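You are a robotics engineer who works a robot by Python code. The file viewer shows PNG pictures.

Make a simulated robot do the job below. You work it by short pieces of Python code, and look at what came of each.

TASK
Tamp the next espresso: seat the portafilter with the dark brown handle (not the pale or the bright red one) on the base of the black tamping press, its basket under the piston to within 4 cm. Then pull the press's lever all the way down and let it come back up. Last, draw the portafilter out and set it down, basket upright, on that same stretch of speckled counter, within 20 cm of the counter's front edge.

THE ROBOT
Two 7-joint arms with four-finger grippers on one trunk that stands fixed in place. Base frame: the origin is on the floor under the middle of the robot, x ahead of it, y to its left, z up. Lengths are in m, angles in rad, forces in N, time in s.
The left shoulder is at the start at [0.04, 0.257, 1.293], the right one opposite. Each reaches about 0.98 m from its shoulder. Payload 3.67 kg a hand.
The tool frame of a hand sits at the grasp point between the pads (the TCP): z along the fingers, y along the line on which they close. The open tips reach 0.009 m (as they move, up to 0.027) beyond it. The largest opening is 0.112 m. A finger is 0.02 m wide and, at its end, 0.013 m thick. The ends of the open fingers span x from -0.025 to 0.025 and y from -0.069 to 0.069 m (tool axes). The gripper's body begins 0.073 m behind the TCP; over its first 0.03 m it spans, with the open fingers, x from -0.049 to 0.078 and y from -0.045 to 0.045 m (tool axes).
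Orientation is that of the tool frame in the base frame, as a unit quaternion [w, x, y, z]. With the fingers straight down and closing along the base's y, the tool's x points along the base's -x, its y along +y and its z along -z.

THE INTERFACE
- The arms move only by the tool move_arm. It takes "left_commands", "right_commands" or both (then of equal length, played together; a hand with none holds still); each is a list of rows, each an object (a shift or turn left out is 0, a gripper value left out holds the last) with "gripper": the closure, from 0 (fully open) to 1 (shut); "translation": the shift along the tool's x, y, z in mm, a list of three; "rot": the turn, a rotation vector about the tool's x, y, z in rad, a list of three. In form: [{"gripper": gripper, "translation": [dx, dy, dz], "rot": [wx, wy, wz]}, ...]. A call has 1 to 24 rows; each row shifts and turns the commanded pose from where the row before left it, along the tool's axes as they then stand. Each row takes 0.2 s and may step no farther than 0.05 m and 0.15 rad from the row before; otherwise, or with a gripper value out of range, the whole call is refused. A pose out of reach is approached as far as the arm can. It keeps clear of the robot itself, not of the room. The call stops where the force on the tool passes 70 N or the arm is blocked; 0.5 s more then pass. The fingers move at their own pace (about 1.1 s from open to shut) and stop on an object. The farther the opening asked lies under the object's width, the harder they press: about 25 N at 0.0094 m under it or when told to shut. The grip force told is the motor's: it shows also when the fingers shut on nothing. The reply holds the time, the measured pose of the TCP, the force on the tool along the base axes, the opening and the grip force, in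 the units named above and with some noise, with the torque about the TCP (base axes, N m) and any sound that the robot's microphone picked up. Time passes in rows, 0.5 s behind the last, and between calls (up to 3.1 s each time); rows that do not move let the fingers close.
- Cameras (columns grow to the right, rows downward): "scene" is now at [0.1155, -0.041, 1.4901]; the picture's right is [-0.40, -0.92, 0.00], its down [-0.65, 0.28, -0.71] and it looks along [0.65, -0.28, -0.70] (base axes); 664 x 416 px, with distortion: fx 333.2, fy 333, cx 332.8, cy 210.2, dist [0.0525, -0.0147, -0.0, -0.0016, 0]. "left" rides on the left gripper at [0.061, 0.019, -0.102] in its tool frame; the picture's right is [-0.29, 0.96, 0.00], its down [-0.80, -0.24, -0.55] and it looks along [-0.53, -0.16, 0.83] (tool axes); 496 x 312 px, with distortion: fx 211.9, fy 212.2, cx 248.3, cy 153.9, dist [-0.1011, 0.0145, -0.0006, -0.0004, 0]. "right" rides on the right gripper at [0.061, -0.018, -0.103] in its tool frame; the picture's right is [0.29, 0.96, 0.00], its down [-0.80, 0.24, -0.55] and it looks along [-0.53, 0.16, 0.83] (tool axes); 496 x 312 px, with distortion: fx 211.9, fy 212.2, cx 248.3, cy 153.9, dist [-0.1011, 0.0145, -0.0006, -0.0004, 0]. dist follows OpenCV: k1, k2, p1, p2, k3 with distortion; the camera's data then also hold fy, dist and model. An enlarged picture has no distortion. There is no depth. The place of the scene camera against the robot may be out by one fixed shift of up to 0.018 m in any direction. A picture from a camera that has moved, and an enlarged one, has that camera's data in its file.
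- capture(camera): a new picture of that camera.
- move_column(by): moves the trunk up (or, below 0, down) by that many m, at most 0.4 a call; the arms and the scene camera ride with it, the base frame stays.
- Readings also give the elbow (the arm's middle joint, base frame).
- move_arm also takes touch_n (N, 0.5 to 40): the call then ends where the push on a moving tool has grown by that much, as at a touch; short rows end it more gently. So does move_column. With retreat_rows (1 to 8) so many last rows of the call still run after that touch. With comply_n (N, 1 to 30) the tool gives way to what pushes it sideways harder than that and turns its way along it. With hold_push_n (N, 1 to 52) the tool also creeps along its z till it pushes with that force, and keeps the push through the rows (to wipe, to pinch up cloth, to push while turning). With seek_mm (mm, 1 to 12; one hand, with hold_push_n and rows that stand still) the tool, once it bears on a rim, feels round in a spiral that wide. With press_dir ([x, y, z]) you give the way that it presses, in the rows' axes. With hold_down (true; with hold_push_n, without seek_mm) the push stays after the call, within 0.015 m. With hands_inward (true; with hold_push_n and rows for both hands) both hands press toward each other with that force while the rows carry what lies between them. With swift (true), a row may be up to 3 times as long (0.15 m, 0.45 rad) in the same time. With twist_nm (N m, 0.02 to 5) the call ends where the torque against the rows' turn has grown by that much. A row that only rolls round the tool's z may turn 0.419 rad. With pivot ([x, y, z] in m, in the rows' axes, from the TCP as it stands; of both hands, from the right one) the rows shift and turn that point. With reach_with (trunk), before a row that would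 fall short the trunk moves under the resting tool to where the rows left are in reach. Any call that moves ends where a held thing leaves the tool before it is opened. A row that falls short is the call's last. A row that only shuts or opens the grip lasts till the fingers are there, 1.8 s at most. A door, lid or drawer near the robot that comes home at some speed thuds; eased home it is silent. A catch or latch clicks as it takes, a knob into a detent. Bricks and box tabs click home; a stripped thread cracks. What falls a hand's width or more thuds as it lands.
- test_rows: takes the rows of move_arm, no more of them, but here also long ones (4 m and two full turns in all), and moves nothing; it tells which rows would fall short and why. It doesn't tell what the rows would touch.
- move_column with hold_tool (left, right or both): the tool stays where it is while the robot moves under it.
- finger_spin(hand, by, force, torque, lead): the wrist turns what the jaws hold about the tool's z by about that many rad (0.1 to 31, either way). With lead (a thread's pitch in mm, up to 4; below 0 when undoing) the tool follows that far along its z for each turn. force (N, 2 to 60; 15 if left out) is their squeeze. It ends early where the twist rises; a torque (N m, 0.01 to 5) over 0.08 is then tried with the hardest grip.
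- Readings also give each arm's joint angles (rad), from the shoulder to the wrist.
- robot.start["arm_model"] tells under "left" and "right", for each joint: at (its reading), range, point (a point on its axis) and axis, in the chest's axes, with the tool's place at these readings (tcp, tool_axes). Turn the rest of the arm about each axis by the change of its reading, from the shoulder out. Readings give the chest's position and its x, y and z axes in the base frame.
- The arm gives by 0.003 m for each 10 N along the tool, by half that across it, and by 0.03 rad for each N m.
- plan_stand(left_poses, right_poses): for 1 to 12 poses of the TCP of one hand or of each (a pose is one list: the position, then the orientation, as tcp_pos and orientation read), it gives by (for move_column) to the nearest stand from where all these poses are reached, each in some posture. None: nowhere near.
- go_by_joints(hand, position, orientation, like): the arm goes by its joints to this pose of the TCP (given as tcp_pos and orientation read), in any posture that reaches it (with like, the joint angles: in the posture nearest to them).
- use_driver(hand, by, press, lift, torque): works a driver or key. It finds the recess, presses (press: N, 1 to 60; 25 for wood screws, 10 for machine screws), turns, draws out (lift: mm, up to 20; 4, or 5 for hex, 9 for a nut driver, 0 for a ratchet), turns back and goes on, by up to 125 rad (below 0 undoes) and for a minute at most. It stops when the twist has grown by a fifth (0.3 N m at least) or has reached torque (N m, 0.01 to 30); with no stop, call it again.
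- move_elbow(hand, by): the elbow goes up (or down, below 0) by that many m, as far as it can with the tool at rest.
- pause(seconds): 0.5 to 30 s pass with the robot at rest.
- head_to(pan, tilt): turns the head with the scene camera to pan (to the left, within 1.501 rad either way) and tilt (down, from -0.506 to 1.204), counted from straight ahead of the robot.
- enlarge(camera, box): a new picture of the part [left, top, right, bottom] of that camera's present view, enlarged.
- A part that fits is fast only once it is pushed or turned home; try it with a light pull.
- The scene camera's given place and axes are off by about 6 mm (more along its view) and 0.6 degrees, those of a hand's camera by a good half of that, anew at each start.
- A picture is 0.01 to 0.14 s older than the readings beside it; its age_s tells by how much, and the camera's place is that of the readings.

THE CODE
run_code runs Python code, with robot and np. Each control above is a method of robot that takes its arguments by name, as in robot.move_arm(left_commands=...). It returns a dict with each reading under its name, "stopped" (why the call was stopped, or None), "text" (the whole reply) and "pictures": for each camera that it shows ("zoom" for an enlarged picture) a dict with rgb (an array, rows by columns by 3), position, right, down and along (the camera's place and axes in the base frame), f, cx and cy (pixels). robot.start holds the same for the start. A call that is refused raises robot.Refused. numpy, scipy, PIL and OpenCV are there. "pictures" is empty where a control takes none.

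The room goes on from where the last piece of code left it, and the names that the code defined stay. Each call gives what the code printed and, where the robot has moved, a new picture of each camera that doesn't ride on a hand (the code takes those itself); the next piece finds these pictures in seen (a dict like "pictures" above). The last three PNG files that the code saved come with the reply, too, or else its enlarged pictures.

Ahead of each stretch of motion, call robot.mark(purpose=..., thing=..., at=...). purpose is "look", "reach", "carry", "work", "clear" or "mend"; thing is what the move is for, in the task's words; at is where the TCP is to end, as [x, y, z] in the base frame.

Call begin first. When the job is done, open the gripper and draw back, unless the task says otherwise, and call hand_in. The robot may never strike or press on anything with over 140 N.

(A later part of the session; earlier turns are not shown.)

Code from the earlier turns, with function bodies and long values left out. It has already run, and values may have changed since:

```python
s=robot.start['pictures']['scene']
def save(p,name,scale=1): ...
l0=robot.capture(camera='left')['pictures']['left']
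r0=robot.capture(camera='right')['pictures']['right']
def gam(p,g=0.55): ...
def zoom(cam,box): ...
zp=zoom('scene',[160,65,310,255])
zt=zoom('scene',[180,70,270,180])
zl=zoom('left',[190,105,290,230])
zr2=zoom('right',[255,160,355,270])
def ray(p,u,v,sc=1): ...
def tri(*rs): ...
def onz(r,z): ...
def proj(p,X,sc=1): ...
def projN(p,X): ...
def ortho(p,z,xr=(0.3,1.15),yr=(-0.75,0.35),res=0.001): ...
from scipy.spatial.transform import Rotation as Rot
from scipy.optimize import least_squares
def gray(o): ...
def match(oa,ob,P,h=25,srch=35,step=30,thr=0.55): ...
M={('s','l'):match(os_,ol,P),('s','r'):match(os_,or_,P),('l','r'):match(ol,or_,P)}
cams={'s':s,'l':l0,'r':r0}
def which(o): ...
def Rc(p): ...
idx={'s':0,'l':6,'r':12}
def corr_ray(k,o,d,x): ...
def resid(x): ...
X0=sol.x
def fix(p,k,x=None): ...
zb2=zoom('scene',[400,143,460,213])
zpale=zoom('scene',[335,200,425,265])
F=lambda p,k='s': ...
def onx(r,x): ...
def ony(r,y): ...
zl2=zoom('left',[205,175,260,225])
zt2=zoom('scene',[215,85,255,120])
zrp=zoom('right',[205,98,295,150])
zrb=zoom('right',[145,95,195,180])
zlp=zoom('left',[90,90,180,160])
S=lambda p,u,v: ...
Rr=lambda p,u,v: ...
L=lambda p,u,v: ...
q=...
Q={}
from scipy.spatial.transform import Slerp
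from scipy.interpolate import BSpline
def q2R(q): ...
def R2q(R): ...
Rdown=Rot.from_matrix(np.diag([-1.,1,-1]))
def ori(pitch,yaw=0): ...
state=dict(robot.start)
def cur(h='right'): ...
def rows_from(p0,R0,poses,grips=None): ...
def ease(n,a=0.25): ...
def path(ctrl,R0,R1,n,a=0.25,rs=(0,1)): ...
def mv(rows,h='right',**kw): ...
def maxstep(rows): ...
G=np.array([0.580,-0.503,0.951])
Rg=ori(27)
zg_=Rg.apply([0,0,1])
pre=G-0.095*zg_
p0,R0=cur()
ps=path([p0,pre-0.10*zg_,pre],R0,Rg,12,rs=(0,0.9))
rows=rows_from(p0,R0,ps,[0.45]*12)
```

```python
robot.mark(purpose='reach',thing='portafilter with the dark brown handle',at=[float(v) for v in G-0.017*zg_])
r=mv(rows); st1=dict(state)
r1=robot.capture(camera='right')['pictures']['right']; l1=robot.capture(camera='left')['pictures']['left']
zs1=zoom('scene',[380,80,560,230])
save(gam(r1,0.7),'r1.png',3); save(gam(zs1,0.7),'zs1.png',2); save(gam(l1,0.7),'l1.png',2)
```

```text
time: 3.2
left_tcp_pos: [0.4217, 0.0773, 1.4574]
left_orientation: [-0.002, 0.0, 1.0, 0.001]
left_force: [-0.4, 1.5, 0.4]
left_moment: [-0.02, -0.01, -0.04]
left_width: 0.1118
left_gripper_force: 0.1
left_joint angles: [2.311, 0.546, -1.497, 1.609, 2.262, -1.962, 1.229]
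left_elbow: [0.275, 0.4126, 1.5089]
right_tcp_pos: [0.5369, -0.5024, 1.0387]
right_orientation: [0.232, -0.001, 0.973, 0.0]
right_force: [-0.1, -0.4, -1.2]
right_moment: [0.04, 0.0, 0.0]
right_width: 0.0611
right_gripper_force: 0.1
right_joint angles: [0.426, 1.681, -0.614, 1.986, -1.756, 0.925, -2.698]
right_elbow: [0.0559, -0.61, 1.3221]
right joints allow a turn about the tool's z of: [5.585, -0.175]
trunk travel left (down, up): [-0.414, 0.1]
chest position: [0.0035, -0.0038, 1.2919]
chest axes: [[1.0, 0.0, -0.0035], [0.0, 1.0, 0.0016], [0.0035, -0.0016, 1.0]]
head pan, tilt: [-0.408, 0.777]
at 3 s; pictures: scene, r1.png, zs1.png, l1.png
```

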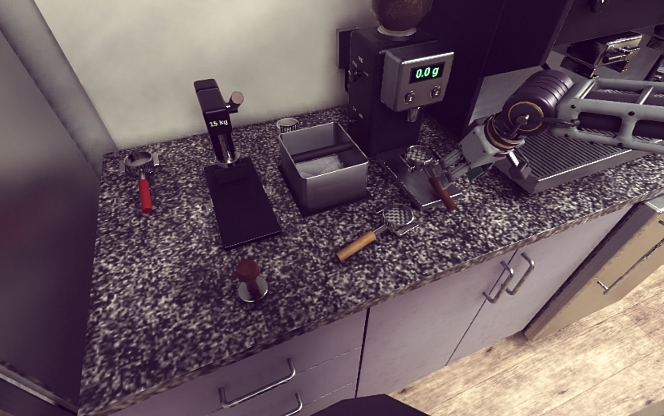

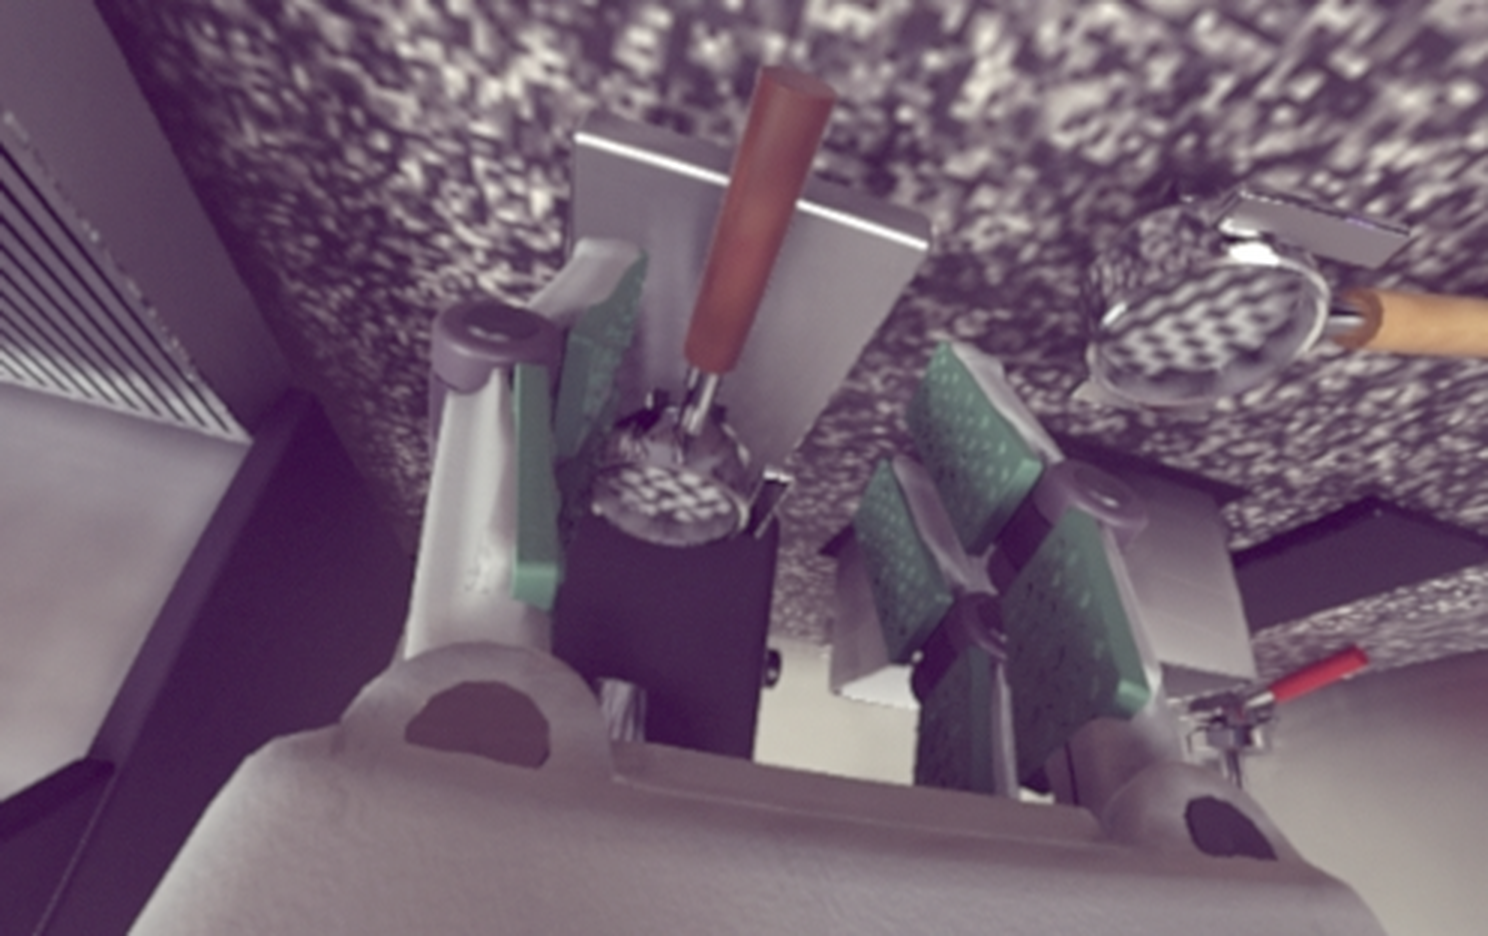

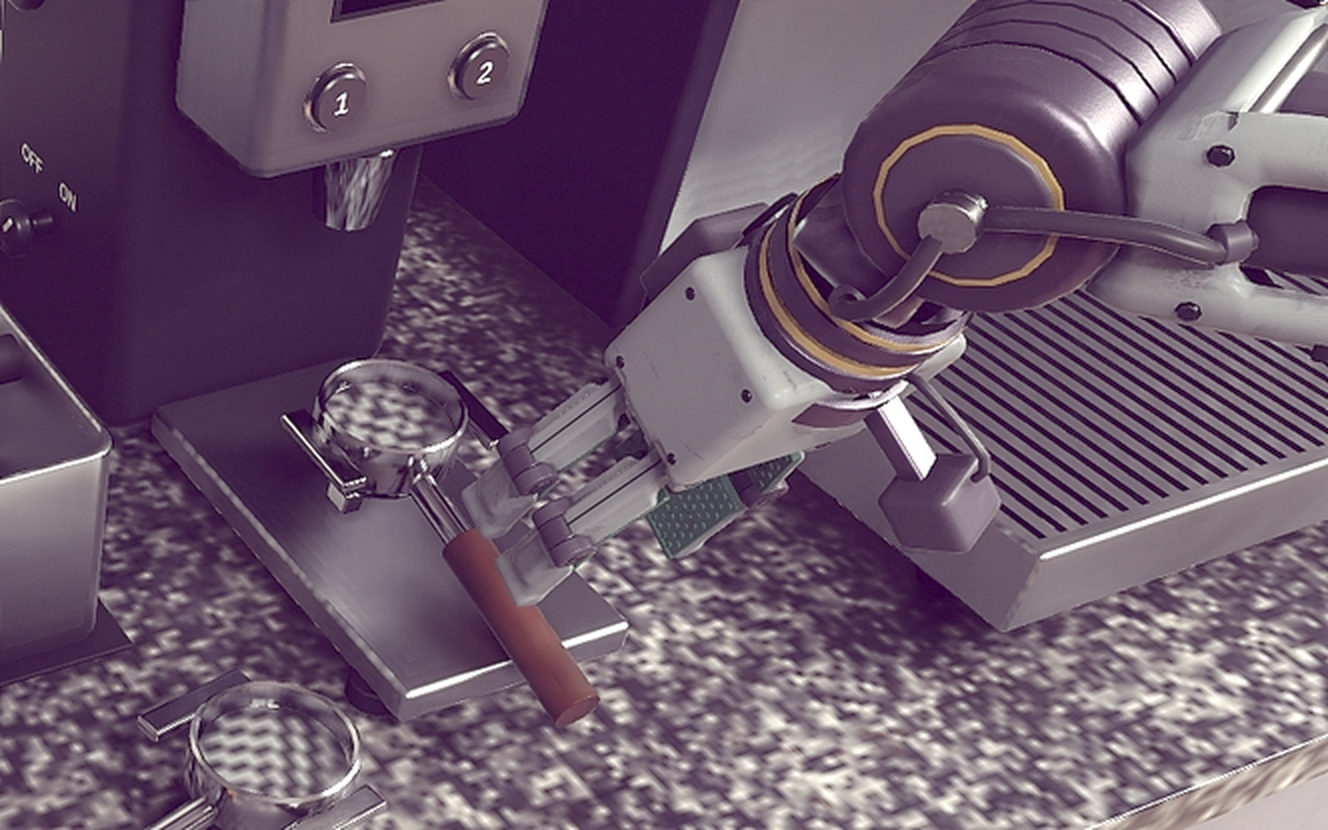

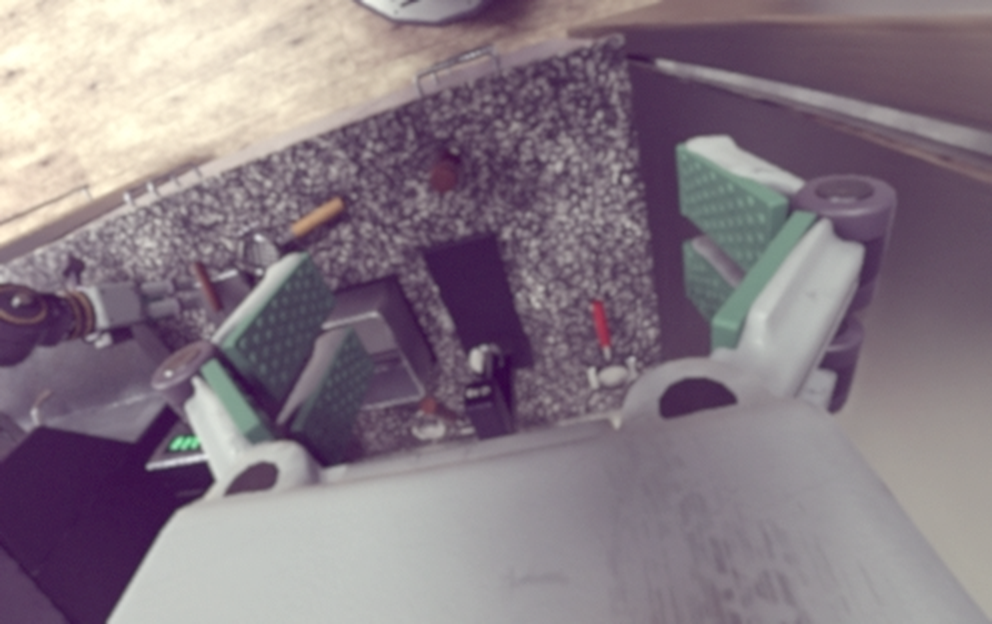

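```python
zr1=zoom('right',[175,10,325,190]); zl1=zoom('left',[0,120,120,190])
save(gam(zr1,0.7),'zr1.png',3); save(gam(zl1,0.7),'zl1.png',3)
zr1b=zoom('right',[385,205,465,270]); save(gam(zr1b,0.7),'zr1b.png',3)
cams['r1']=r1; idx['r1']=12
oa,P2=ortho(s,0.904); ob,_=ortho(r1,0.904); oc,_=ortho(r0,0.904); od,_=ortho(l0,0.904)
M[('s','r1')]=match(oa,ob,P2,step=20); M[('r','r1')]=match(oc,ob,P2,step=20); M[('l','r1')]=match(od,ob,P2,step=20)
for k,v in M.items(): print(k,len(v),np.median([b-a for a,b,_ in v],0))
sol=least_squares(resid,X0,x_scale=0.01); X1=sol.x
print(X1[:6],X1[6:12],X1[12:18],X1[18],np.sqrt(np.mean(sol.fun**2)))
print(np.sqrt(np.diag(np.linalg.inv(sol.jac.T@sol.jac))))
```

```text
('s', 'l') 286 [-0.0038  0.018   0.    ]
('s', 'r') 190 [0.0014 0.0067 0.    ]
('l', 'r') 147 [ 0.0028 -0.0166  0.    ]
('s', 'r1') 219 [-0.0031  0.0174  0.    ]
('r', 'r1') 142 [0.0007 0.0001 0.    ]
('l', 'r1') 162 [ 0.0082 -0.0046  0.    ]
[-0.0116 -0.0036  0.0095 -0.0062 -0.0067 -0.0051] [ 0.0004  0.0075 -0.0047 -0.0089  0.0012 -0.0043] [-0.001   0.0045  0.0034 -0.0033 -0.0019 -0.0021] 0.907082349641356 1.653698721471955
[0.002  0.0015 0.0013 0.0007 0.0008 0.0005 0.002  0.0015 0.001  0.0012 0.0008 0.0006 0.002  0.0015 0.0007 0.0005 0.0006 0.0005 0.0014]
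at 3 s; pictures: zr1.png, zl1.png, zr1b.png
```

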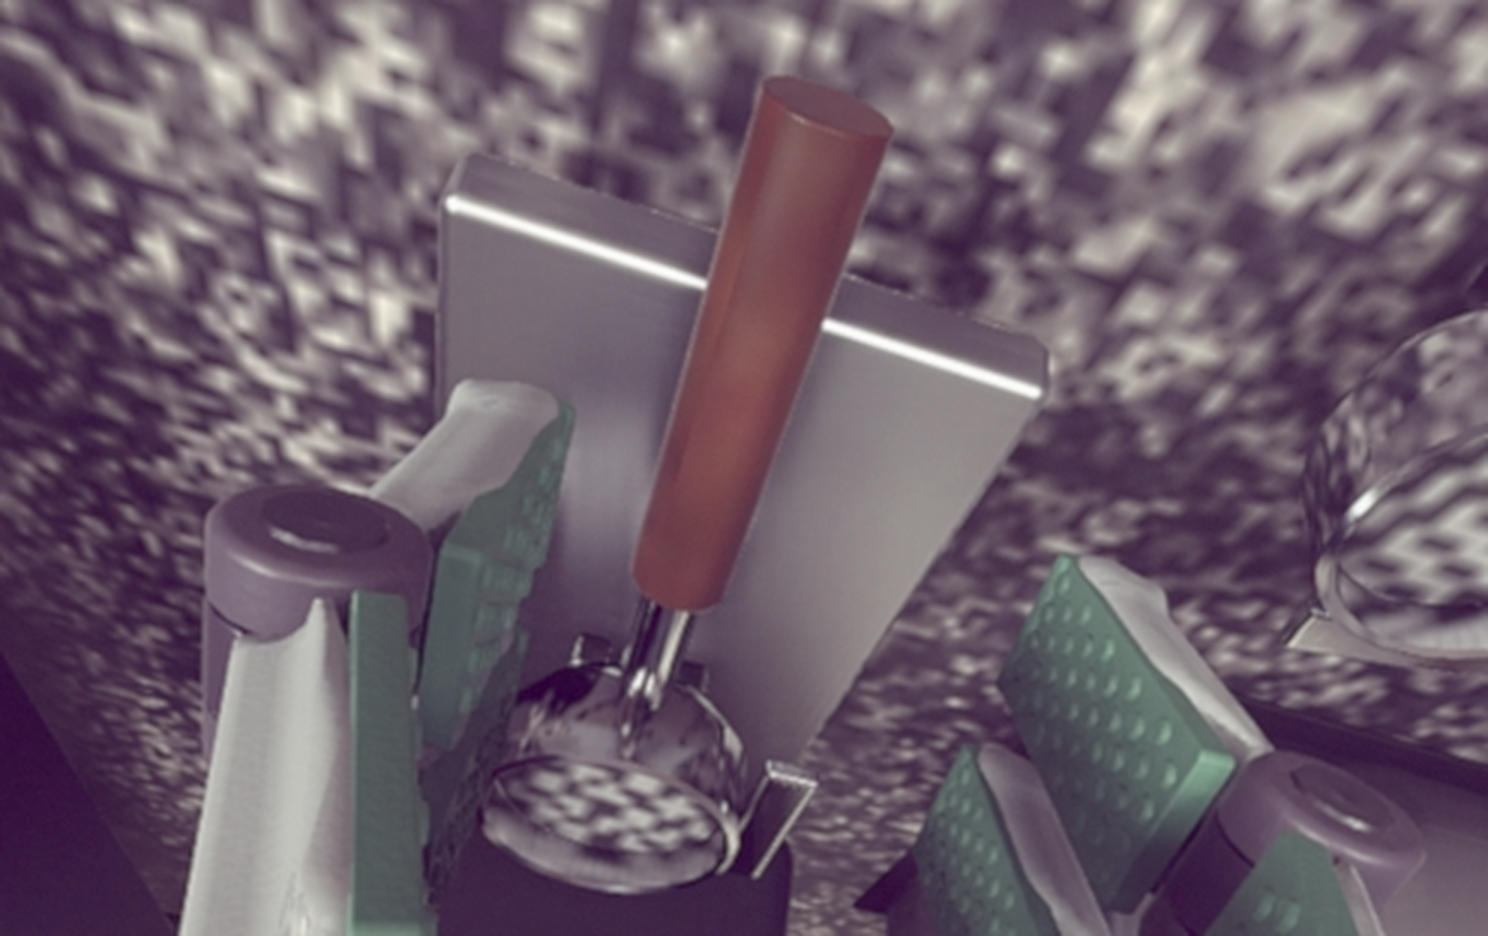

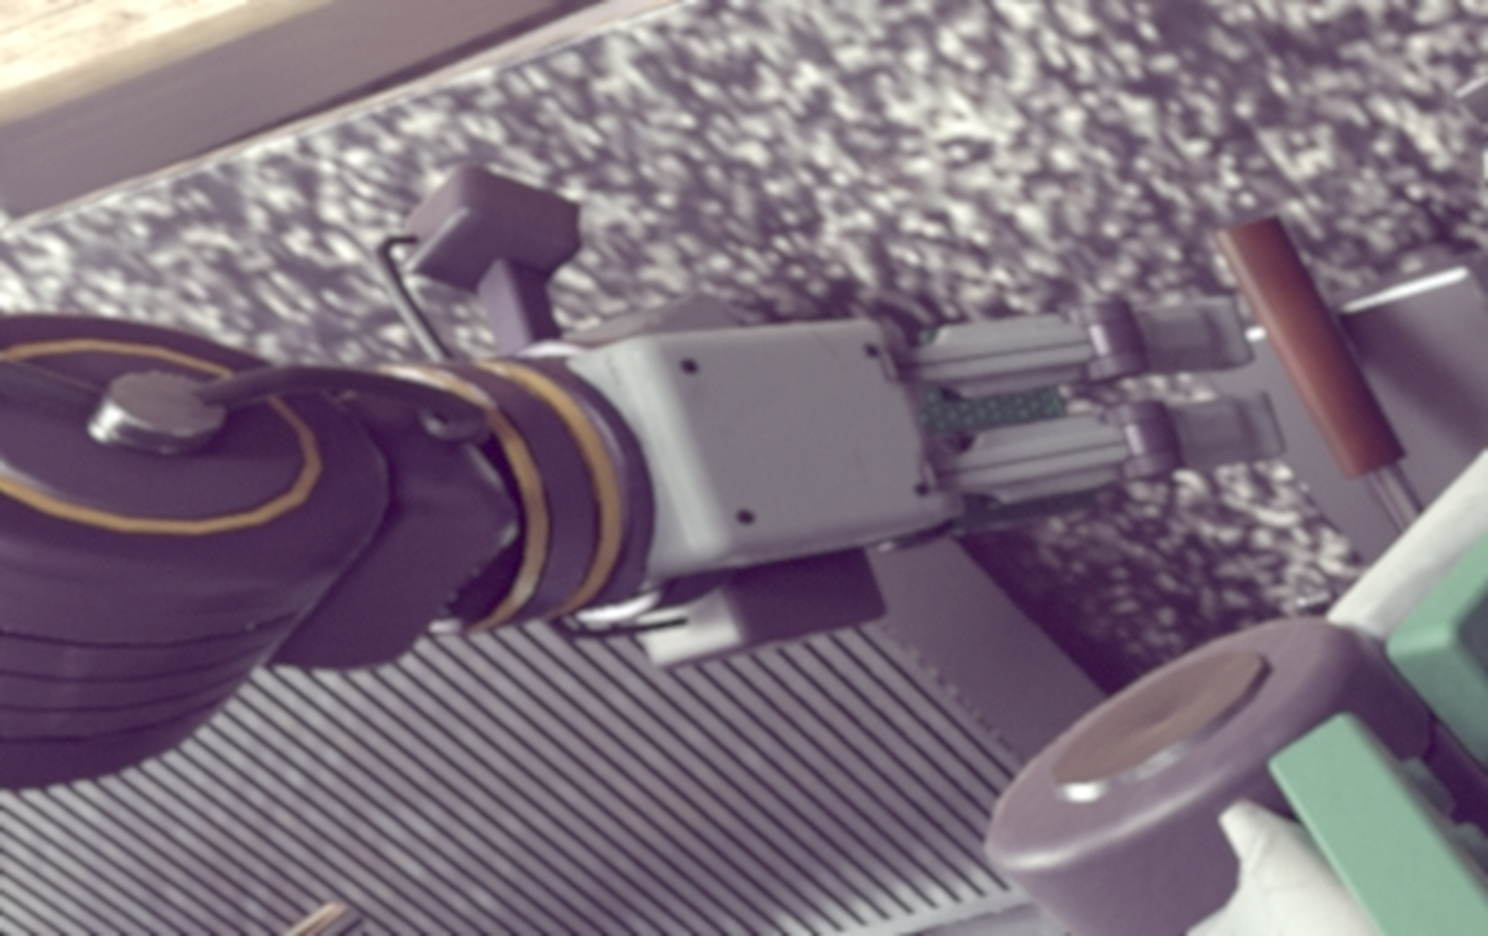

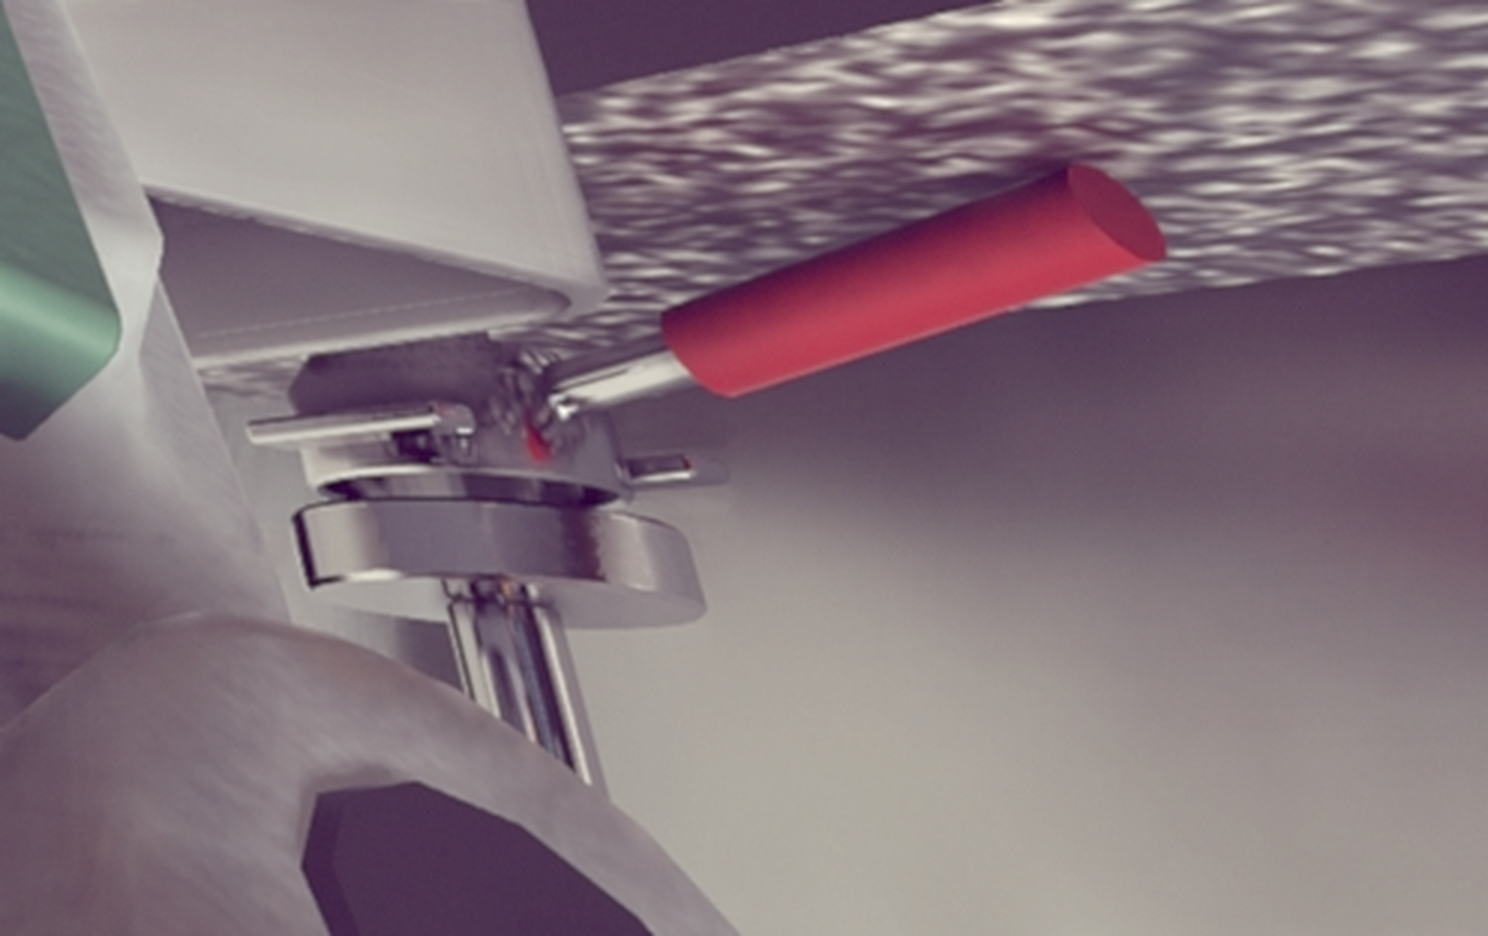

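```python
def prune(x,thr=0.005):
    for (a,b),v in M.items():
        A=np.array([m[0] for m in v]);B=np.array([m[1] for m in v])
        oa,da=corr_ray(a,cams[a]['position'],A-cams[a]['position'],x);ob,db=corr_ray(b,cams[b]['position'],B-cams[b]['position'],x)
        pa=oa+da*((x[18]-oa[2])/da[:,2])[:,None];pb=ob+db*((x[18]-ob[2])/db[:,2])[:,None]
        e=np.linalg.norm(pa-pb,axis=1); M[(a,b)]=[m for m,ee in zip(v,e) if ee<thr]; print(a,b,len(v),(e<thr).sum(),np.median(e))
prune(X1)
sol=least_squares(resid,X1,x_scale=0.01); X1=sol.x
print(X1[:6],X1[6:12],X1[12:18],X1[18],np.sqrt(np.mean(sol.fun**2)))
Xa=X0.copy()
for XX in (Xa,X1):
    X0=XX
    q={
    'brown end':[S(zb2,936,777),Rr(zrb,756,61),L(zlp,259,554),Rr(zr1,828,108)],
    'brown start':[S(zb2,690,416),Rr(zrb,695,453),L(zlp,427,868),Rr(zr1,678,584)],
    'brown rim':[S(zb2,541,128),Rr(zrb,643,736),Rr(zr1,607,822)],
    'brown ear n':[S(zb2,433,296),Rr(zrb,843,659),Rr(zr1,813,783)],
    'tray FL':[S(zb2,575,744),Rr(zrb,989,273),L(zlp,541,616),Rr(zr1,1037,392)],
    'tray FR':[S(zb2,1038,595),L(zlp,193,718),Rr(zr1,452,203)],
    'piston':[S(zt,682,651),L(zl,770,553),Rr(zr2,667,592),Rr(zr1b,509,601)],
    'base FR top':[S(zp,859,722),L(zl,536,160),Rr(zr2,655,48),Rr(r1,1377,511)],
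    'lever tip':[S(zt2,724,302),L(zl2,410,513)],
    'pale end':[S(zpale,133,735),Rr(zrp,1316,465),L(zlp,1256,179)],
    'pale start':[S(zpale,579,442),Rr(zrp,762,450),L(zlp,946,360),Rr(r1,1357,318)],
    }
    for k,v in q.items(): Q[k],e=tri(*v); print(k,Q[k],e)
    p,R=cur()
    for k,v in {'tip rear L outer':[S(zs1,521,603),L(zl1,1240,293)],'tip front L':[S(zs1,463,490),L(zl1,1283,451)],'hub':[S(zs1,953,222),L(zl1,155,402)],'screw1':[S(zs1,690,293),L(zl1,745,516)],'screw2':[S(zs1,747,396),L(zl1,689,366)],'screw3':[S(zs1,620,361),L(zl1,922,489)],'screw4':[S(zs1,672,458),L(zl1,872,350)],'cam':[S(zs1,940,503),L(zl1,495,228)]}.items():
        X,e=tri(*v); print(k,R.inv().apply(X-p),e)
    # pad corners in the tool frame, on planes y=+-w/2
    for (u,v,yy) in ((1062,556,0.0305),(570,405,-0.0305),(966,747,0.0305)):
        o,d=Rr(zr1,u,v); print('pad',ony((R.inv().apply(o-p),R.inv().apply(d)),yy))
    print()
```

```text
s l 286 286 0.0004708773260907091
s r 190 186 0.0003694261907471552
l r 147 144 0.0003954829229699761
s r1 219 189 0.00048356768596158085
r r1 142 118 0.0005988454153588511
l r1 162 135 0.001002095920123642
[-0.0124 -0.0051  0.0092 -0.0064 -0.0056 -0.0056] [ 0.0009  0.0085 -0.0048 -0.0088  0.     -0.005 ] [-0.0018  0.0066  0.0027 -0.0016 -0.001  -0.002 ] 0.9089217757192459 0.42523031390135896
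brown end [ 0.5211 -0.5041  0.9349] [0.0023 0.001  0.0009 0.0016]
brown start [ 0.6102 -0.5036  0.9585] [0.0018 0.0013 0.0006 0.0007]
brown rim [ 0.6737 -0.5031  0.987 ] [0.0017 0.0025 0.0012]
brown ear n [ 0.6444 -0.4602  0.9779] [0.0012 0.0015 0.0006]
tray FL [ 0.5602 -0.4481  0.9299] [0.002  0.0014 0.0009 0.0013]
tray FR [ 0.5596 -0.5606  0.931 ] [0.0023 0.001  0.0014]
piston [ 0.8061 -0.0588  1.0185] [0.0015 0.0007 0.0011 0.0002]
base FR top [ 0.6321 -0.1199  0.9132] [0.0021 0.0016 0.0015 0.0002]
lever tip [ 0.7115 -0.0999  1.1975] [0.0002 0.0002]
pale end [ 0.5092 -0.2089  0.916 ] [0.0018 0.001  0.0012]
pale start [ 0.5261 -0.2995  0.9309] [0.002  0.0025 0.0013 0.0015]
tip rear L outer [0.0267 0.0438 0.0242] [0.0022 0.0022]
tip front L [-0.0238  0.045   0.0212] [0.0005 0.0005]
hub [ 0.0206  0.045  -0.2222] [0.0005 0.0005]
screw1 [-0.0182  0.0422 -0.1279] [0.0001 0.0001]
screw2 [ 0.0198  0.0414 -0.1273] [0. 0.]
screw3 [-0.0182  0.0421 -0.0857] [0.0002 0.0002]
screw4 [ 0.0198  0.0417 -0.0854] [0.0003 0.0003]
cam [ 0.0687 -0.0162 -0.1148] [0.0006 0.0006]
pad [0.0281 0.0305 0.0097]
pad [ 0.0011 -0.0305  0.1005]
pad [0.0023 0.0305 0.0096]

brown end [ 0.5294 -0.5044  0.9398] [0.002  0.0008 0.0014 0.0002]
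brown start [ 0.619  -0.5037  0.9637] [0.0018 0.0013 0.0006 0.0005]
brown rim [ 0.6821 -0.5028  0.9932] [0.0015 0.0025 0.0012]
brown ear n [ 0.6522 -0.4596  0.9842] [0.0011 0.0013 0.0005]
tray FL [ 0.5681 -0.4477  0.9356] [0.0019 0.0009 0.0015 0.0002]
tray FR [ 0.5691 -0.5625  0.9344] [0.0017 0.0011 0.0008]
piston [ 0.8113 -0.0577  1.0256] [0.0017 0.0014 0.001  0.0009]
base FR top [ 0.638  -0.1192  0.9202] [0.0021 0.0025 0.0002 0.0014]
lever tip [ 0.7179 -0.0987  1.2031] [0.0001 0.0001]
pale end [ 0.517  -0.209   0.9209] [0.0018 0.001  0.0012]
pale start [ 0.5327 -0.2988  0.9377] [0.0018 0.0014 0.0018 0.0006]
tip rear L outer [0.0168 0.0436 0.0235] [0.0023 0.0023]
tip front L [-0.0337  0.045   0.0202] [0.0006 0.0006]
hub [ 0.0114  0.0455 -0.2236] [0.0007 0.0007]
screw1 [-0.0277  0.0426 -0.1293] [0.0002 0.0002]
screw2 [ 0.0102  0.0417 -0.1285] [0.0002 0.0002]
screw3 [-0.0278  0.0424 -0.087 ] [0.0003 0.0003]
screw4 [ 0.0101  0.0419 -0.0866] [0.0004 0.0004]
cam [ 0.059  -0.0163 -0.1157] [0.0008 0.0008]
pad [0.0202 0.0305 0.0054]
pad [-0.0048 -0.0305  0.0886]
pad [-0.0059  0.0305  0.0051]
at 3 s; pictures: none, as the robot has not moved
```

```python
cams['l1']=l1; cams['s1']=seen['scene']
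base_of={'s':0,'l':6,'r':12,'r1':12,'l1':6,'s1':0}
ext={'r':19,'r1':25,'l1':31,'s1':37}
def camfix(p,k,x):
    R=Rc(p); i=base_of[k]; t=x[i:i+3].copy(); w=x[i+3:i+6].copy()
    if k in ext: t+=x[ext[k]:ext[k]+3]; w+=x[ext[k]+3:ext[k]+6]
    R2=Rot.from_rotvec(R@w).as_matrix()@R
    return dict(p,position=p['position']+R@t,right=R2[:,0],down=R2[:,1],along=R2[:,2])
obs={
'brown end':[('s',zb2,936,777,2),('r',zrb,756,61,3),('l',zlp,259,554,3),('r1',zr1,828,108,3)],
'brown start':[('s',zb2,690,416,2),('r',zrb,695,453,3),('l',zlp,427,868,3),('r1',zr1,678,584,3)],
'brown rim':[('s',zb2,541,128,2),('r',zrb,643,736,3),('r1',zr1,607,822,3)],
'brown ear n':[('s',zb2,433,296,2),('r',zrb,843,659,3),('r1',zr1,813,783,3)],
'tray FL':[('s',zb2,575,744,2),('r',zrb,989,273,3),('l',zlp,541,616,3),('r1',zr1,1037,392,3)],
'tray FR':[('s',zb2,1038,595,2),('l',zlp,193,718,3),('r1',zr1,452,203,3)],
'piston':[('s',zt,682,651,2),('l',zl,770,553,3),('r',zr2,667,592,3),('r1',zr1b,509,601,3)],
'base FR top':[('s',zp,859,722,2),('l',zl,536,160,3),('r',zr2,655,48,3),('r1',r1,1377,511,3)],
'base FL top':[('s',zp,616,796,2),('l',zl,789,88,3),('r',zr2,945,120,3)],
'lever tip':[('s',zt2,724,302,2),('l',zl2,410,513,3)],
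'15kg':[('s',zt,616,402,2),('l',zl,741,672,3),('r',zr2,768,812,3)],
'stop bottom R':[('s',zp,719,486,2),('r',zr2,511,431,3)],
'stop bottom L':[('s',zp,590,519,2),('r',zr2,672,463,3),('l',zl,863,464,3)],
'pale end':[('s',zpale,133,735,2),('r',zrp,1316,465,3),('l',zlp,1256,179,3)],
'pale start':[('s',zpale,579,442,2),('r',zrp,762,450,3),('l',zlp,946,360,3),('r1',r1,1357,318,3)],
'red end':[('s',zp,286,634,2),('l',zl,1180,343,3),('r1',zr1b,1117,213,3)],
'screw1':[('s1',zs1,690,293,2),('l1',zl1,745,516,3)],'screw2':[('s1',zs1,747,396,2),('l1',zl1,689,366,3)],
'screw3':[('s1',zs1,620,361,2),('l1',zl1,922,489,3)],'screw4':[('s1',zs1,672,458,2),('l1',zl1,872,350,3)],
'knuckle':[('s1',zs1,578,556,2),('r1',zr1,1330,795,3)],
}
sym=[(r0,robot.start,2,(326,157),(720,274)),(r0,robot.start,2,(138,210),(860,400)),(r0,robot.start,2,(318,484),(820,553)),
     (r1,st1,3,(646,254),(943,343)),(r1,st1,3,(497,320),(1098,490)),(r1,st1,3,(478,722),(1230,828))]
camtool=dict(r1); Rt=q2R(st1['right_orientation']).inv()
camtool.update(position=np.array([0.061,-0.018,-0.103]),right=Rt.apply(r1['right']),down=Rt.apply(r1['down']),along=Rt.apply(r1['along']))
print(Rt.apply(r1['position']-st1['right_tcp_pos']))
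def sympts(x):
    c=fix(camtool,'r',x); out=[]
    for _,_,sc,a,b in sym:
        o,d=ray(c,*a,sc); m=np.array([1,-1,1]); out.append(tri((o*m,d*m),ray(c,*b,sc)))
    return out
for X,e in sympts(np.zeros(19)): print(X,e)
def resid2(x):
    r=[]; C={k:camfix(cams[k],k,x) for k in cams}
    for (a,b),v in M.items():
        A=np.array([m[0] for m in v]);B=np.array([m[1] for m in v])
        da=(A-cams[a]['position'])@np.linalg.inv(Rc(cams[a])).T@Rc(C[a]).T; db=(B-cams[b]['position'])@np.linalg.inv(Rc(cams[b])).T@Rc(C[b]).T
        oa=C[a]['position'];ob=C[b]['position']
        pa=oa+da*((x[18]-oa[2])/da[:,2])[:,None];pb=ob+db*((x[18]-ob[2])/db[:,2])[:,None]
        Ln=(np.linalg.norm(pa-oa,axis=1)+np.linalg.norm(pb-ob,axis=1))/2
        r+=list(((pa-pb)[:,:2]/Ln[:,None]/0.003).ravel())
    T={}
    for k,v in obs.items():
        rs=[ray(camfix(p,c,x),u,w,sc) for c,p,u,w,sc in v]; X,_=tri(*rs); T[k]=X
        for o,d in rs: r+=list(np.cross(X-o,d)/np.linalg.norm(X-o)/(0.002 if k!='knuckle' else 0.01))
    r=np.array(r); r=np.sign(r)*np.sqrt(2*(np.sqrt(1+r*r)-1))
    sp=[a for a,_ in sympts(x)]
    ex=[(sp[0][1]-0.0565)/0.001,(sp[3][1]-0.0312)/0.001,(sp[1][1]-sp[4][1]-0.02535)/0.001,(sp[0][0]-0.025)/0.001,(sp[3][0]-0.025)/0.001,
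        np.mean([Rt.apply(T['screw%d'%i]-st1['right_tcp_pos'])[0] for i in (1,2,3,4)])/0.001]
    sig=np.array([.01,.01,.012,.008,.008,.008]+[.003,.003,.004,.005,.005,.005]*2)
    resid2.T=T
    return np.concatenate([r,ex,x[:18]/sig,x[19:]/np.array([.001,.001,.001,.002,.002,.002]*4)])
sol=least_squares(resid2,np.r_[Xa,np.zeros(24)],x_scale=0.01); X2=sol.x; resid2(X2)
print(X2[:6],X2[6:12],X2[12:18],X2[18],X2[19:],np.sqrt(np.mean(sol.fun**2)))
print(np.sqrt(np.diag(np.linalg.inv(sol.jac.T@sol.jac)))[:19])
for k,v in resid2.T.items(): print(k,v)
for X,e in sympts(X2): print(X,e)
```

```text
[ 0.0606 -0.0173 -0.101 ]
[ 0.0324  0.0439 -0.0205] [0.0002 0.0002]
[ 0.0318  0.0557 -0.0562] [0.0006 0.0006]
[ 0.0323  0.0225 -0.0858] [0.0001 0.0001]
[ 0.0316  0.0248 -0.0066] [0. 0.]
[ 0.0317  0.0353 -0.043 ] [0.0004 0.0004]
[ 0.0323  0.0225 -0.0856] [0. 0.]
[-0.0078  0.0021  0.0059 -0.0068 -0.0047 -0.0048] [-0.0014  0.0022 -0.0063 -0.0083 -0.0009 -0.004 ] [-0.0042 -0.0027 -0.0002 -0.001  -0.0018 -0.0012] 0.901135662124687 [ 0.0005  0.0004  0.0009 -0.0002  0.0002 -0.0003 -0.0004 -0.0005 -0.0008 -0.0001 -0.0004  0.0003 -0.0001 -0.0001 -0.0001  0.0001 -0.0004  0.0001
 -0.      0.0001  0.     -0.0001 -0.0002  0.    ] 0.2821217044519382
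[0.0016 0.0016 0.0022 0.0011 0.002  0.0018 0.0018 0.0017 0.0022 0.0017 0.0018 0.0021 0.0004 0.0013 0.0019 0.0016 0.0022 0.0021 0.0025]
brown end [ 0.5232 -0.5101  0.9323]
brown start [ 0.6136 -0.5094  0.9563]
brown rim [ 0.6774 -0.5086  0.9859]
brown ear n [ 0.6472 -0.465   0.977 ]
tray FL [ 0.5623 -0.4529  0.928 ]
tray FR [ 0.5631 -0.5686  0.9268]
piston [ 0.808  -0.06    1.0187]
base FR top [ 0.6332 -0.1218  0.9125]
base FL top [0.6337 0.0023 0.9117]
lever tip [ 0.714  -0.1013  1.1976]
15kg [ 0.7792 -0.0597  1.1217]
stop bottom R [ 0.8432 -0.0995  0.9194]
stop bottom L [ 0.8441 -0.0216  0.919 ]
pale end [ 0.5111 -0.2121  0.9133]
pale start [ 0.5268 -0.3027  0.9302]
red end [0.8196 0.1494 0.9124]
screw1 [ 0.4964 -0.4643  1.1614]
screw2 [ 0.4626 -0.4653  1.1435]
screw3 [ 0.5156 -0.4645  1.1235]
screw4 [ 0.4817 -0.465   1.1059]
knuckle [ 0.502  -0.4597  1.0497]
[0.0256 0.0558 0.0031] [0.0002 0.0002]
[ 0.0248  0.0708 -0.0423] [0.0006 0.0006]
[ 0.0257  0.0284 -0.08  ] [0.0001 0.0001]
[0.0244 0.0315 0.0209] [0. 0.]
[ 0.0248  0.0448 -0.0256] [0.0004 0.0004]
[ 0.0258  0.0284 -0.0798] [0.0001 0.0001]
at 3 s; pictures: none, as the robot has not moved
```

```python
X0=X2
cmd=(pre.copy(),Rg)
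def go(poses,grips=None,**kw):
    global cmd
    rows=rows_from(cmd[0],cmd[1],poses,grips); print('max step',maxstep(rows))
    r=mv(rows,**kw)
    cmd=poses[-1] if r['stopped'] is None else cur()
    return r
def mv(rows,h='right',**kw):
    r=robot.move_arm(**{h+'_commands':rows},**kw); state.update(r)
    print('\n'.join(l for l in r['text'].split('\n') if not l.startswith(('left_','chest axes','head'))))
    return r
Tg=np.array([0.5775,-0.5075,0.9668]); R24=ori(24)
robot.mark(purpose='reach',thing='portafilter with the dark brown handle',at=[float(v) for v in Tg])
r=go(path([cmd[0],Tg],cmd[1],R24,6,a=0.4),[0.47,0.5,0.52,0.55,0.55,0.55])
r2=robot.capture(camera='right')['pictures']['right']
zs2=zoom('scene',[390,135,490,220])
save(gam(r2,0.7),'r2.png',3); save(gam(zs2,0.7),'zs2.png',2)
```

```text
max step (np.float64(21.836400791561257), np.float64(0.014279966607226323))
time: 5.6
right_tcp_pos: [0.5765, -0.5079, 0.9704]
right_orientation: [0.21, 0.0, 0.978, 0.0]
right_force: [-0.2, 0.1, 0.3]
right_moment: [0.0, -0.02, -0.01]
right_width: 0.0507
right_gripper_force: 0.0
right_joint angles: [0.433, 1.405, -0.607, 1.798, -1.911, 1.04, -2.768]
right_elbow: [0.0942, -0.6006, 1.2337]
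right joints allow a turn about the tool's z of: [6.283, -0.175]
trunk travel left (down, up): [-0.414, 0.1]
chest position: [0.0056, -0.0027, 1.2928]
at 6 s; pictures: scene, r2.png, zs2.png
```

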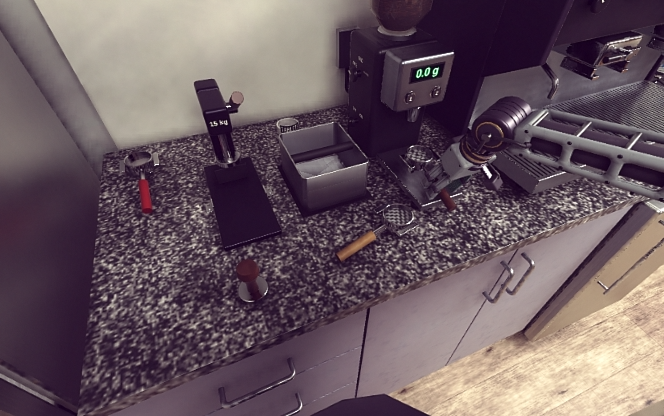

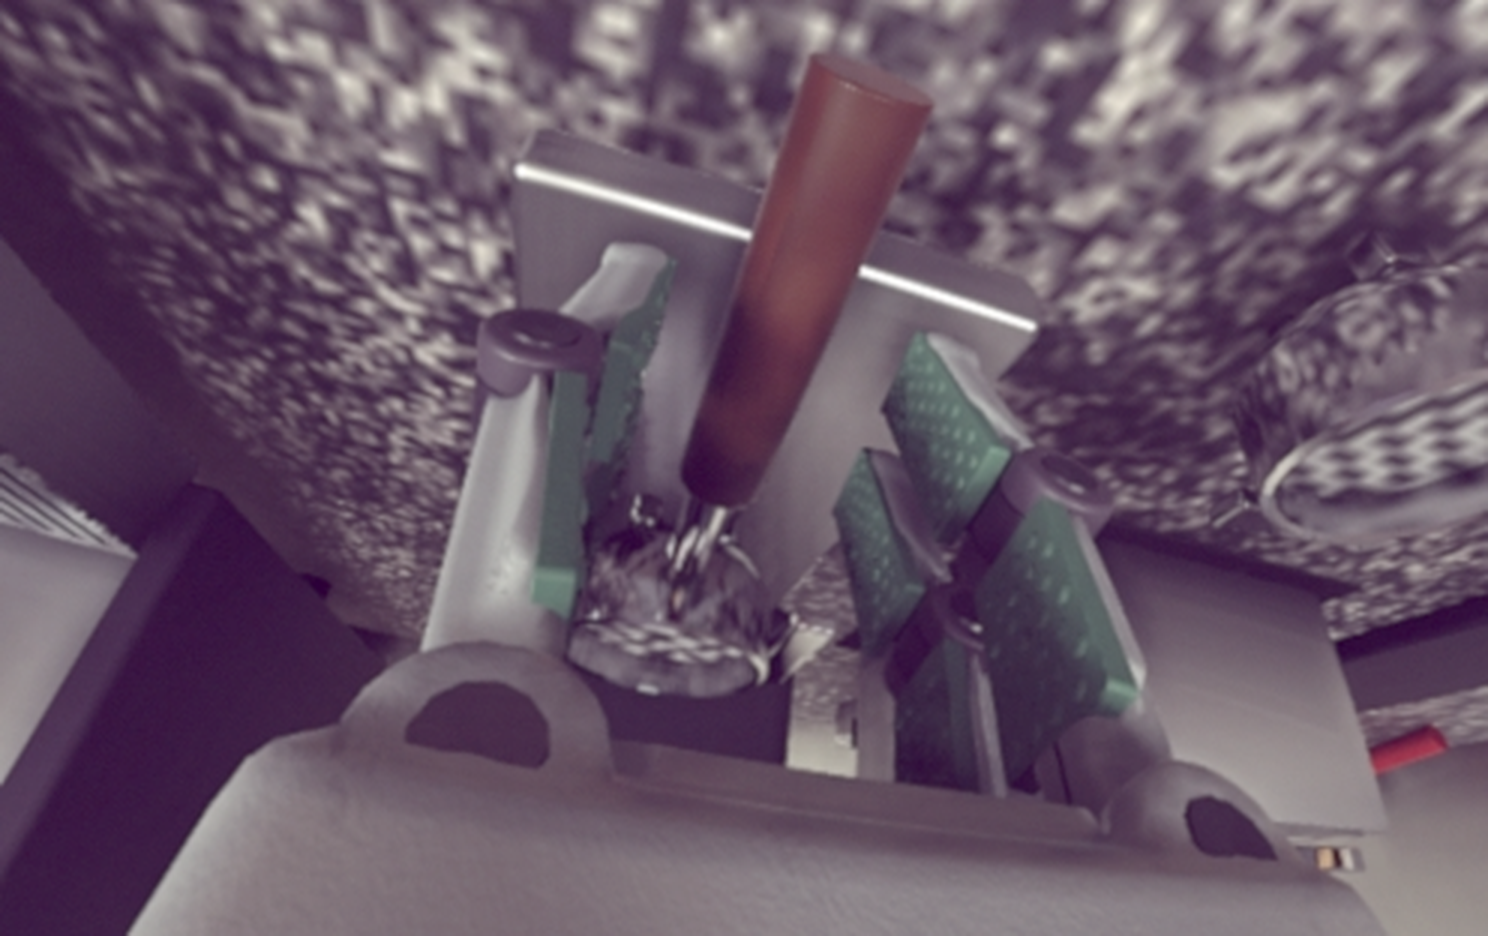

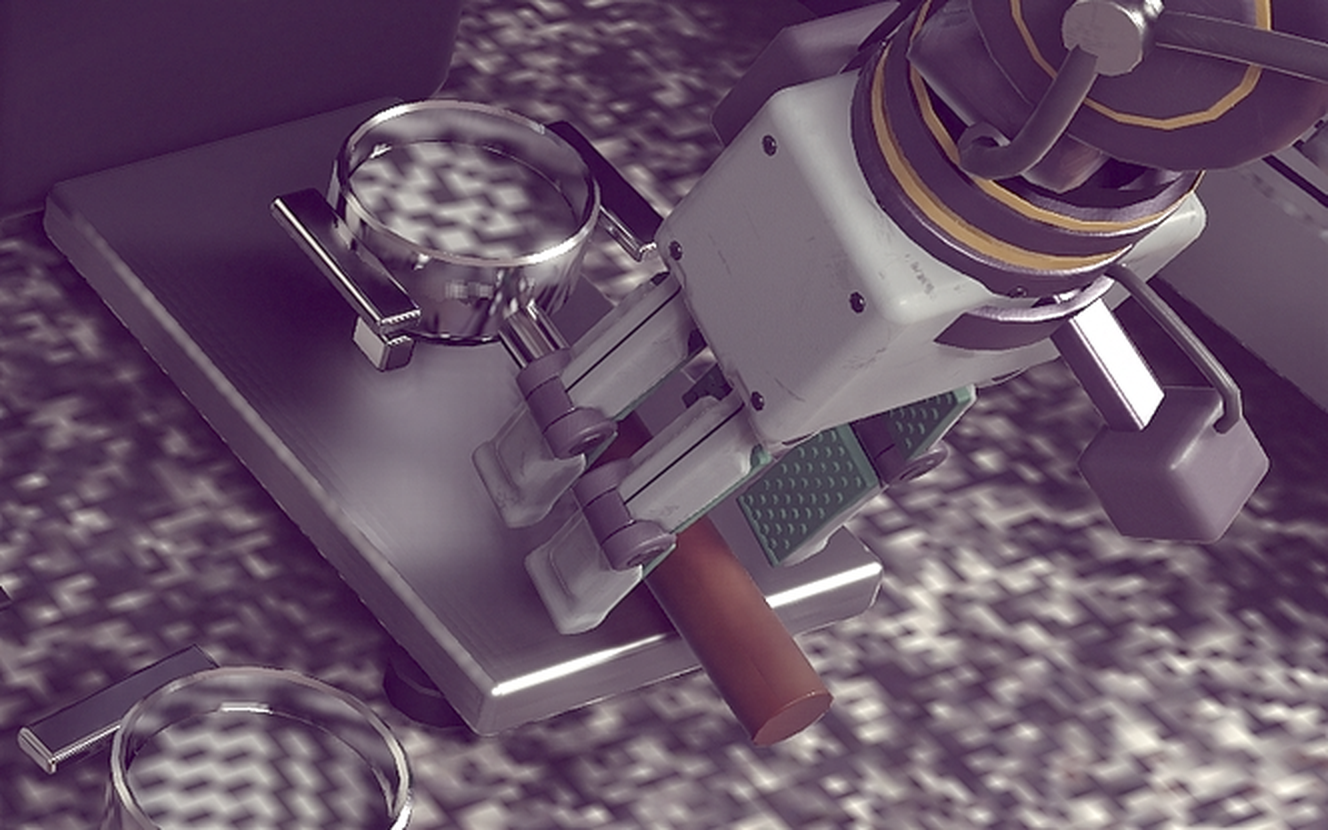

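```python
zr2b=zoom('right',[195,10,345,190])
print(r2['position'],zr2b['position'],zs2['position'],zb2['position'])
p,R=cur()
print('TCP from cam', r2['position']-R.apply([0.061,-0.018,-0.103]))
print('tray FL',tri(Rr(r2,1033,326),S(zs2,498,690)),'FR',tri(Rr(r2,519,172),S(zs2,876,567)))
print('end',tri(Rr(r2,871,82),S(zs2,792,717)))
print('pad R corner',tri(Rr(r2,675,260),S(zs2,779,565)))
print('L outer corner',tri(Rr(r2,974,350),S(zs2,566,632)))
ct=fix(camtool,'r',X2); m=np.array([1,-1,1]); o,d=ray(ct,675,260,3); print(tri((o*m,d*m),ray(ct,918,333,3)))
def cyl_axis(c,e1,e2,rad,sc=3):
    # two silhouette lines -> axis
    ns=[]
    for (a,b) in (e1,e2):
        o,d1=ray(c,*a,sc);_,d2=ray(c,*b,sc);n=np.cross(d1,d2);ns.append(n/np.linalg.norm(n))
    mid=ray(c,*((np.array(e1[0])+e2[0])/2),sc)[1]
    ns=[n*np.sign(n@mid) for n in ns]; ax=np.cross(*ns);ax/=np.linalg.norm(ax)
    return o+np.linalg.solve(np.array([ns[0],ns[1],ax]),[rad,rad,0]),ax
a,ax=cyl_axis(ct,((808,68),(682,470)),((932,108),(753,494)),0.011); print([onx((a,ax),x) for x in(-0.025,0,0.025)])
```

```text
[ 0.4778 -0.5253  1.0382] [ 0.4778 -0.5253  1.0382] [ 0.1162 -0.0416  1.4901] [ 0.1155 -0.041   1.4901]
TCP from cam [ 0.5757 -0.5073  0.9693]
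tray FL (array([ 0.5601, -0.454 ,  0.9288]), array([0.0003, 0.0003])) FR (array([ 0.5608, -0.5676,  0.9285]), array([0., 0.]))
end (array([ 0.5216, -0.5104,  0.9331]), array([0., 0.]))
pad R corner (array([ 0.5604, -0.5333,  0.9418]), array([0., 0.]))
L outer corner (array([ 0.5601, -0.4703,  0.9423]), array([0.0002, 0.0002]))
(array([0.0246, 0.0259, 0.0218]), array([0., 0.]))
[array([-0.025 ,  0.0002,  0.0456]), array([ 0.    , -0.0002,  0.0384]), array([ 0.025 , -0.0006,  0.0311])]
at 6 s; pictures: 033_zoom.png
```

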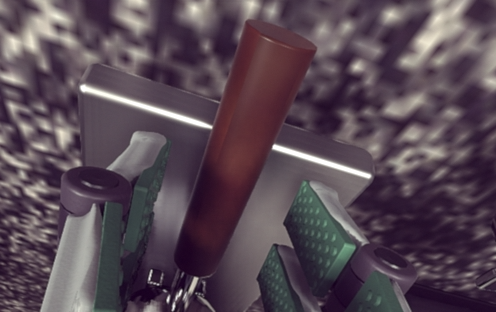

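```python
cmd=(np.array([0.576,-0.5075,0.9698]),R24)
T2=cmd[0]+np.array([0.002,-0.001,-0.006])
r=go([(T2,R24)],touch_n=5)
if r['stopped'] is None:
    r=go([cmd],[1.0])
r3=robot.capture(camera='right')['pictures']['right']; st3=dict(state)
zs3=zoom('scene',[390,135,490,220])
save(gam(r3,0.7),'r3.png',3); save(gam(zs3,0.7),'zs3.png',2)
```

```text
max step (np.float64(6.403124237432855), np.float64(0.0))
time: 6.2
right_tcp_pos: [0.5795, -0.507, 0.966]
right_orientation: [0.21, -0.001, 0.978, 0.0]
right_force: [0.8, 0.5, -0.2]
right_moment: [-0.04, 0.01, 0.05]
right_width: 0.0507
right_gripper_force: 0.1
right_joint angles: [0.433, 1.391, -0.613, 1.785, -1.922, 1.037, -2.773]
right_elbow: [0.0987, -0.5989, 1.2288]
right joints allow a turn about the tool's z of: [6.283, -0.175]
trunk travel left (down, up): [-0.414, 0.1]
chest position: [0.0059, -0.0028, 1.2927]
max step (np.float64(0.0), np.float64(0.0))
time: 7.0
right_tcp_pos: [0.578, -0.508, 0.9651]
right_orientation: [0.209, 0.001, 0.978, 0.001]
right_force: [0.3, -1.3, -0.3]
right_mean force: [-0.69, -0.45, 0.3]
right_moment: [0.01, -0.15, -0.07]
right_width: 0.0218
right_gripper_force: 24.6
right_joint angles: [0.431, 1.393, -0.613, 1.785, -1.916, 1.035, -2.773]
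right_elbow: [0.097, -0.5971, 1.2314]
right joints allow a turn about the tool's z of: [6.283, -0.175]
trunk travel left (down, up): [-0.414, 0.1]
chest position: [0.0055, -0.0028, 1.2928]
at 7 s; pictures: scene, r3.png, zs3.png
```

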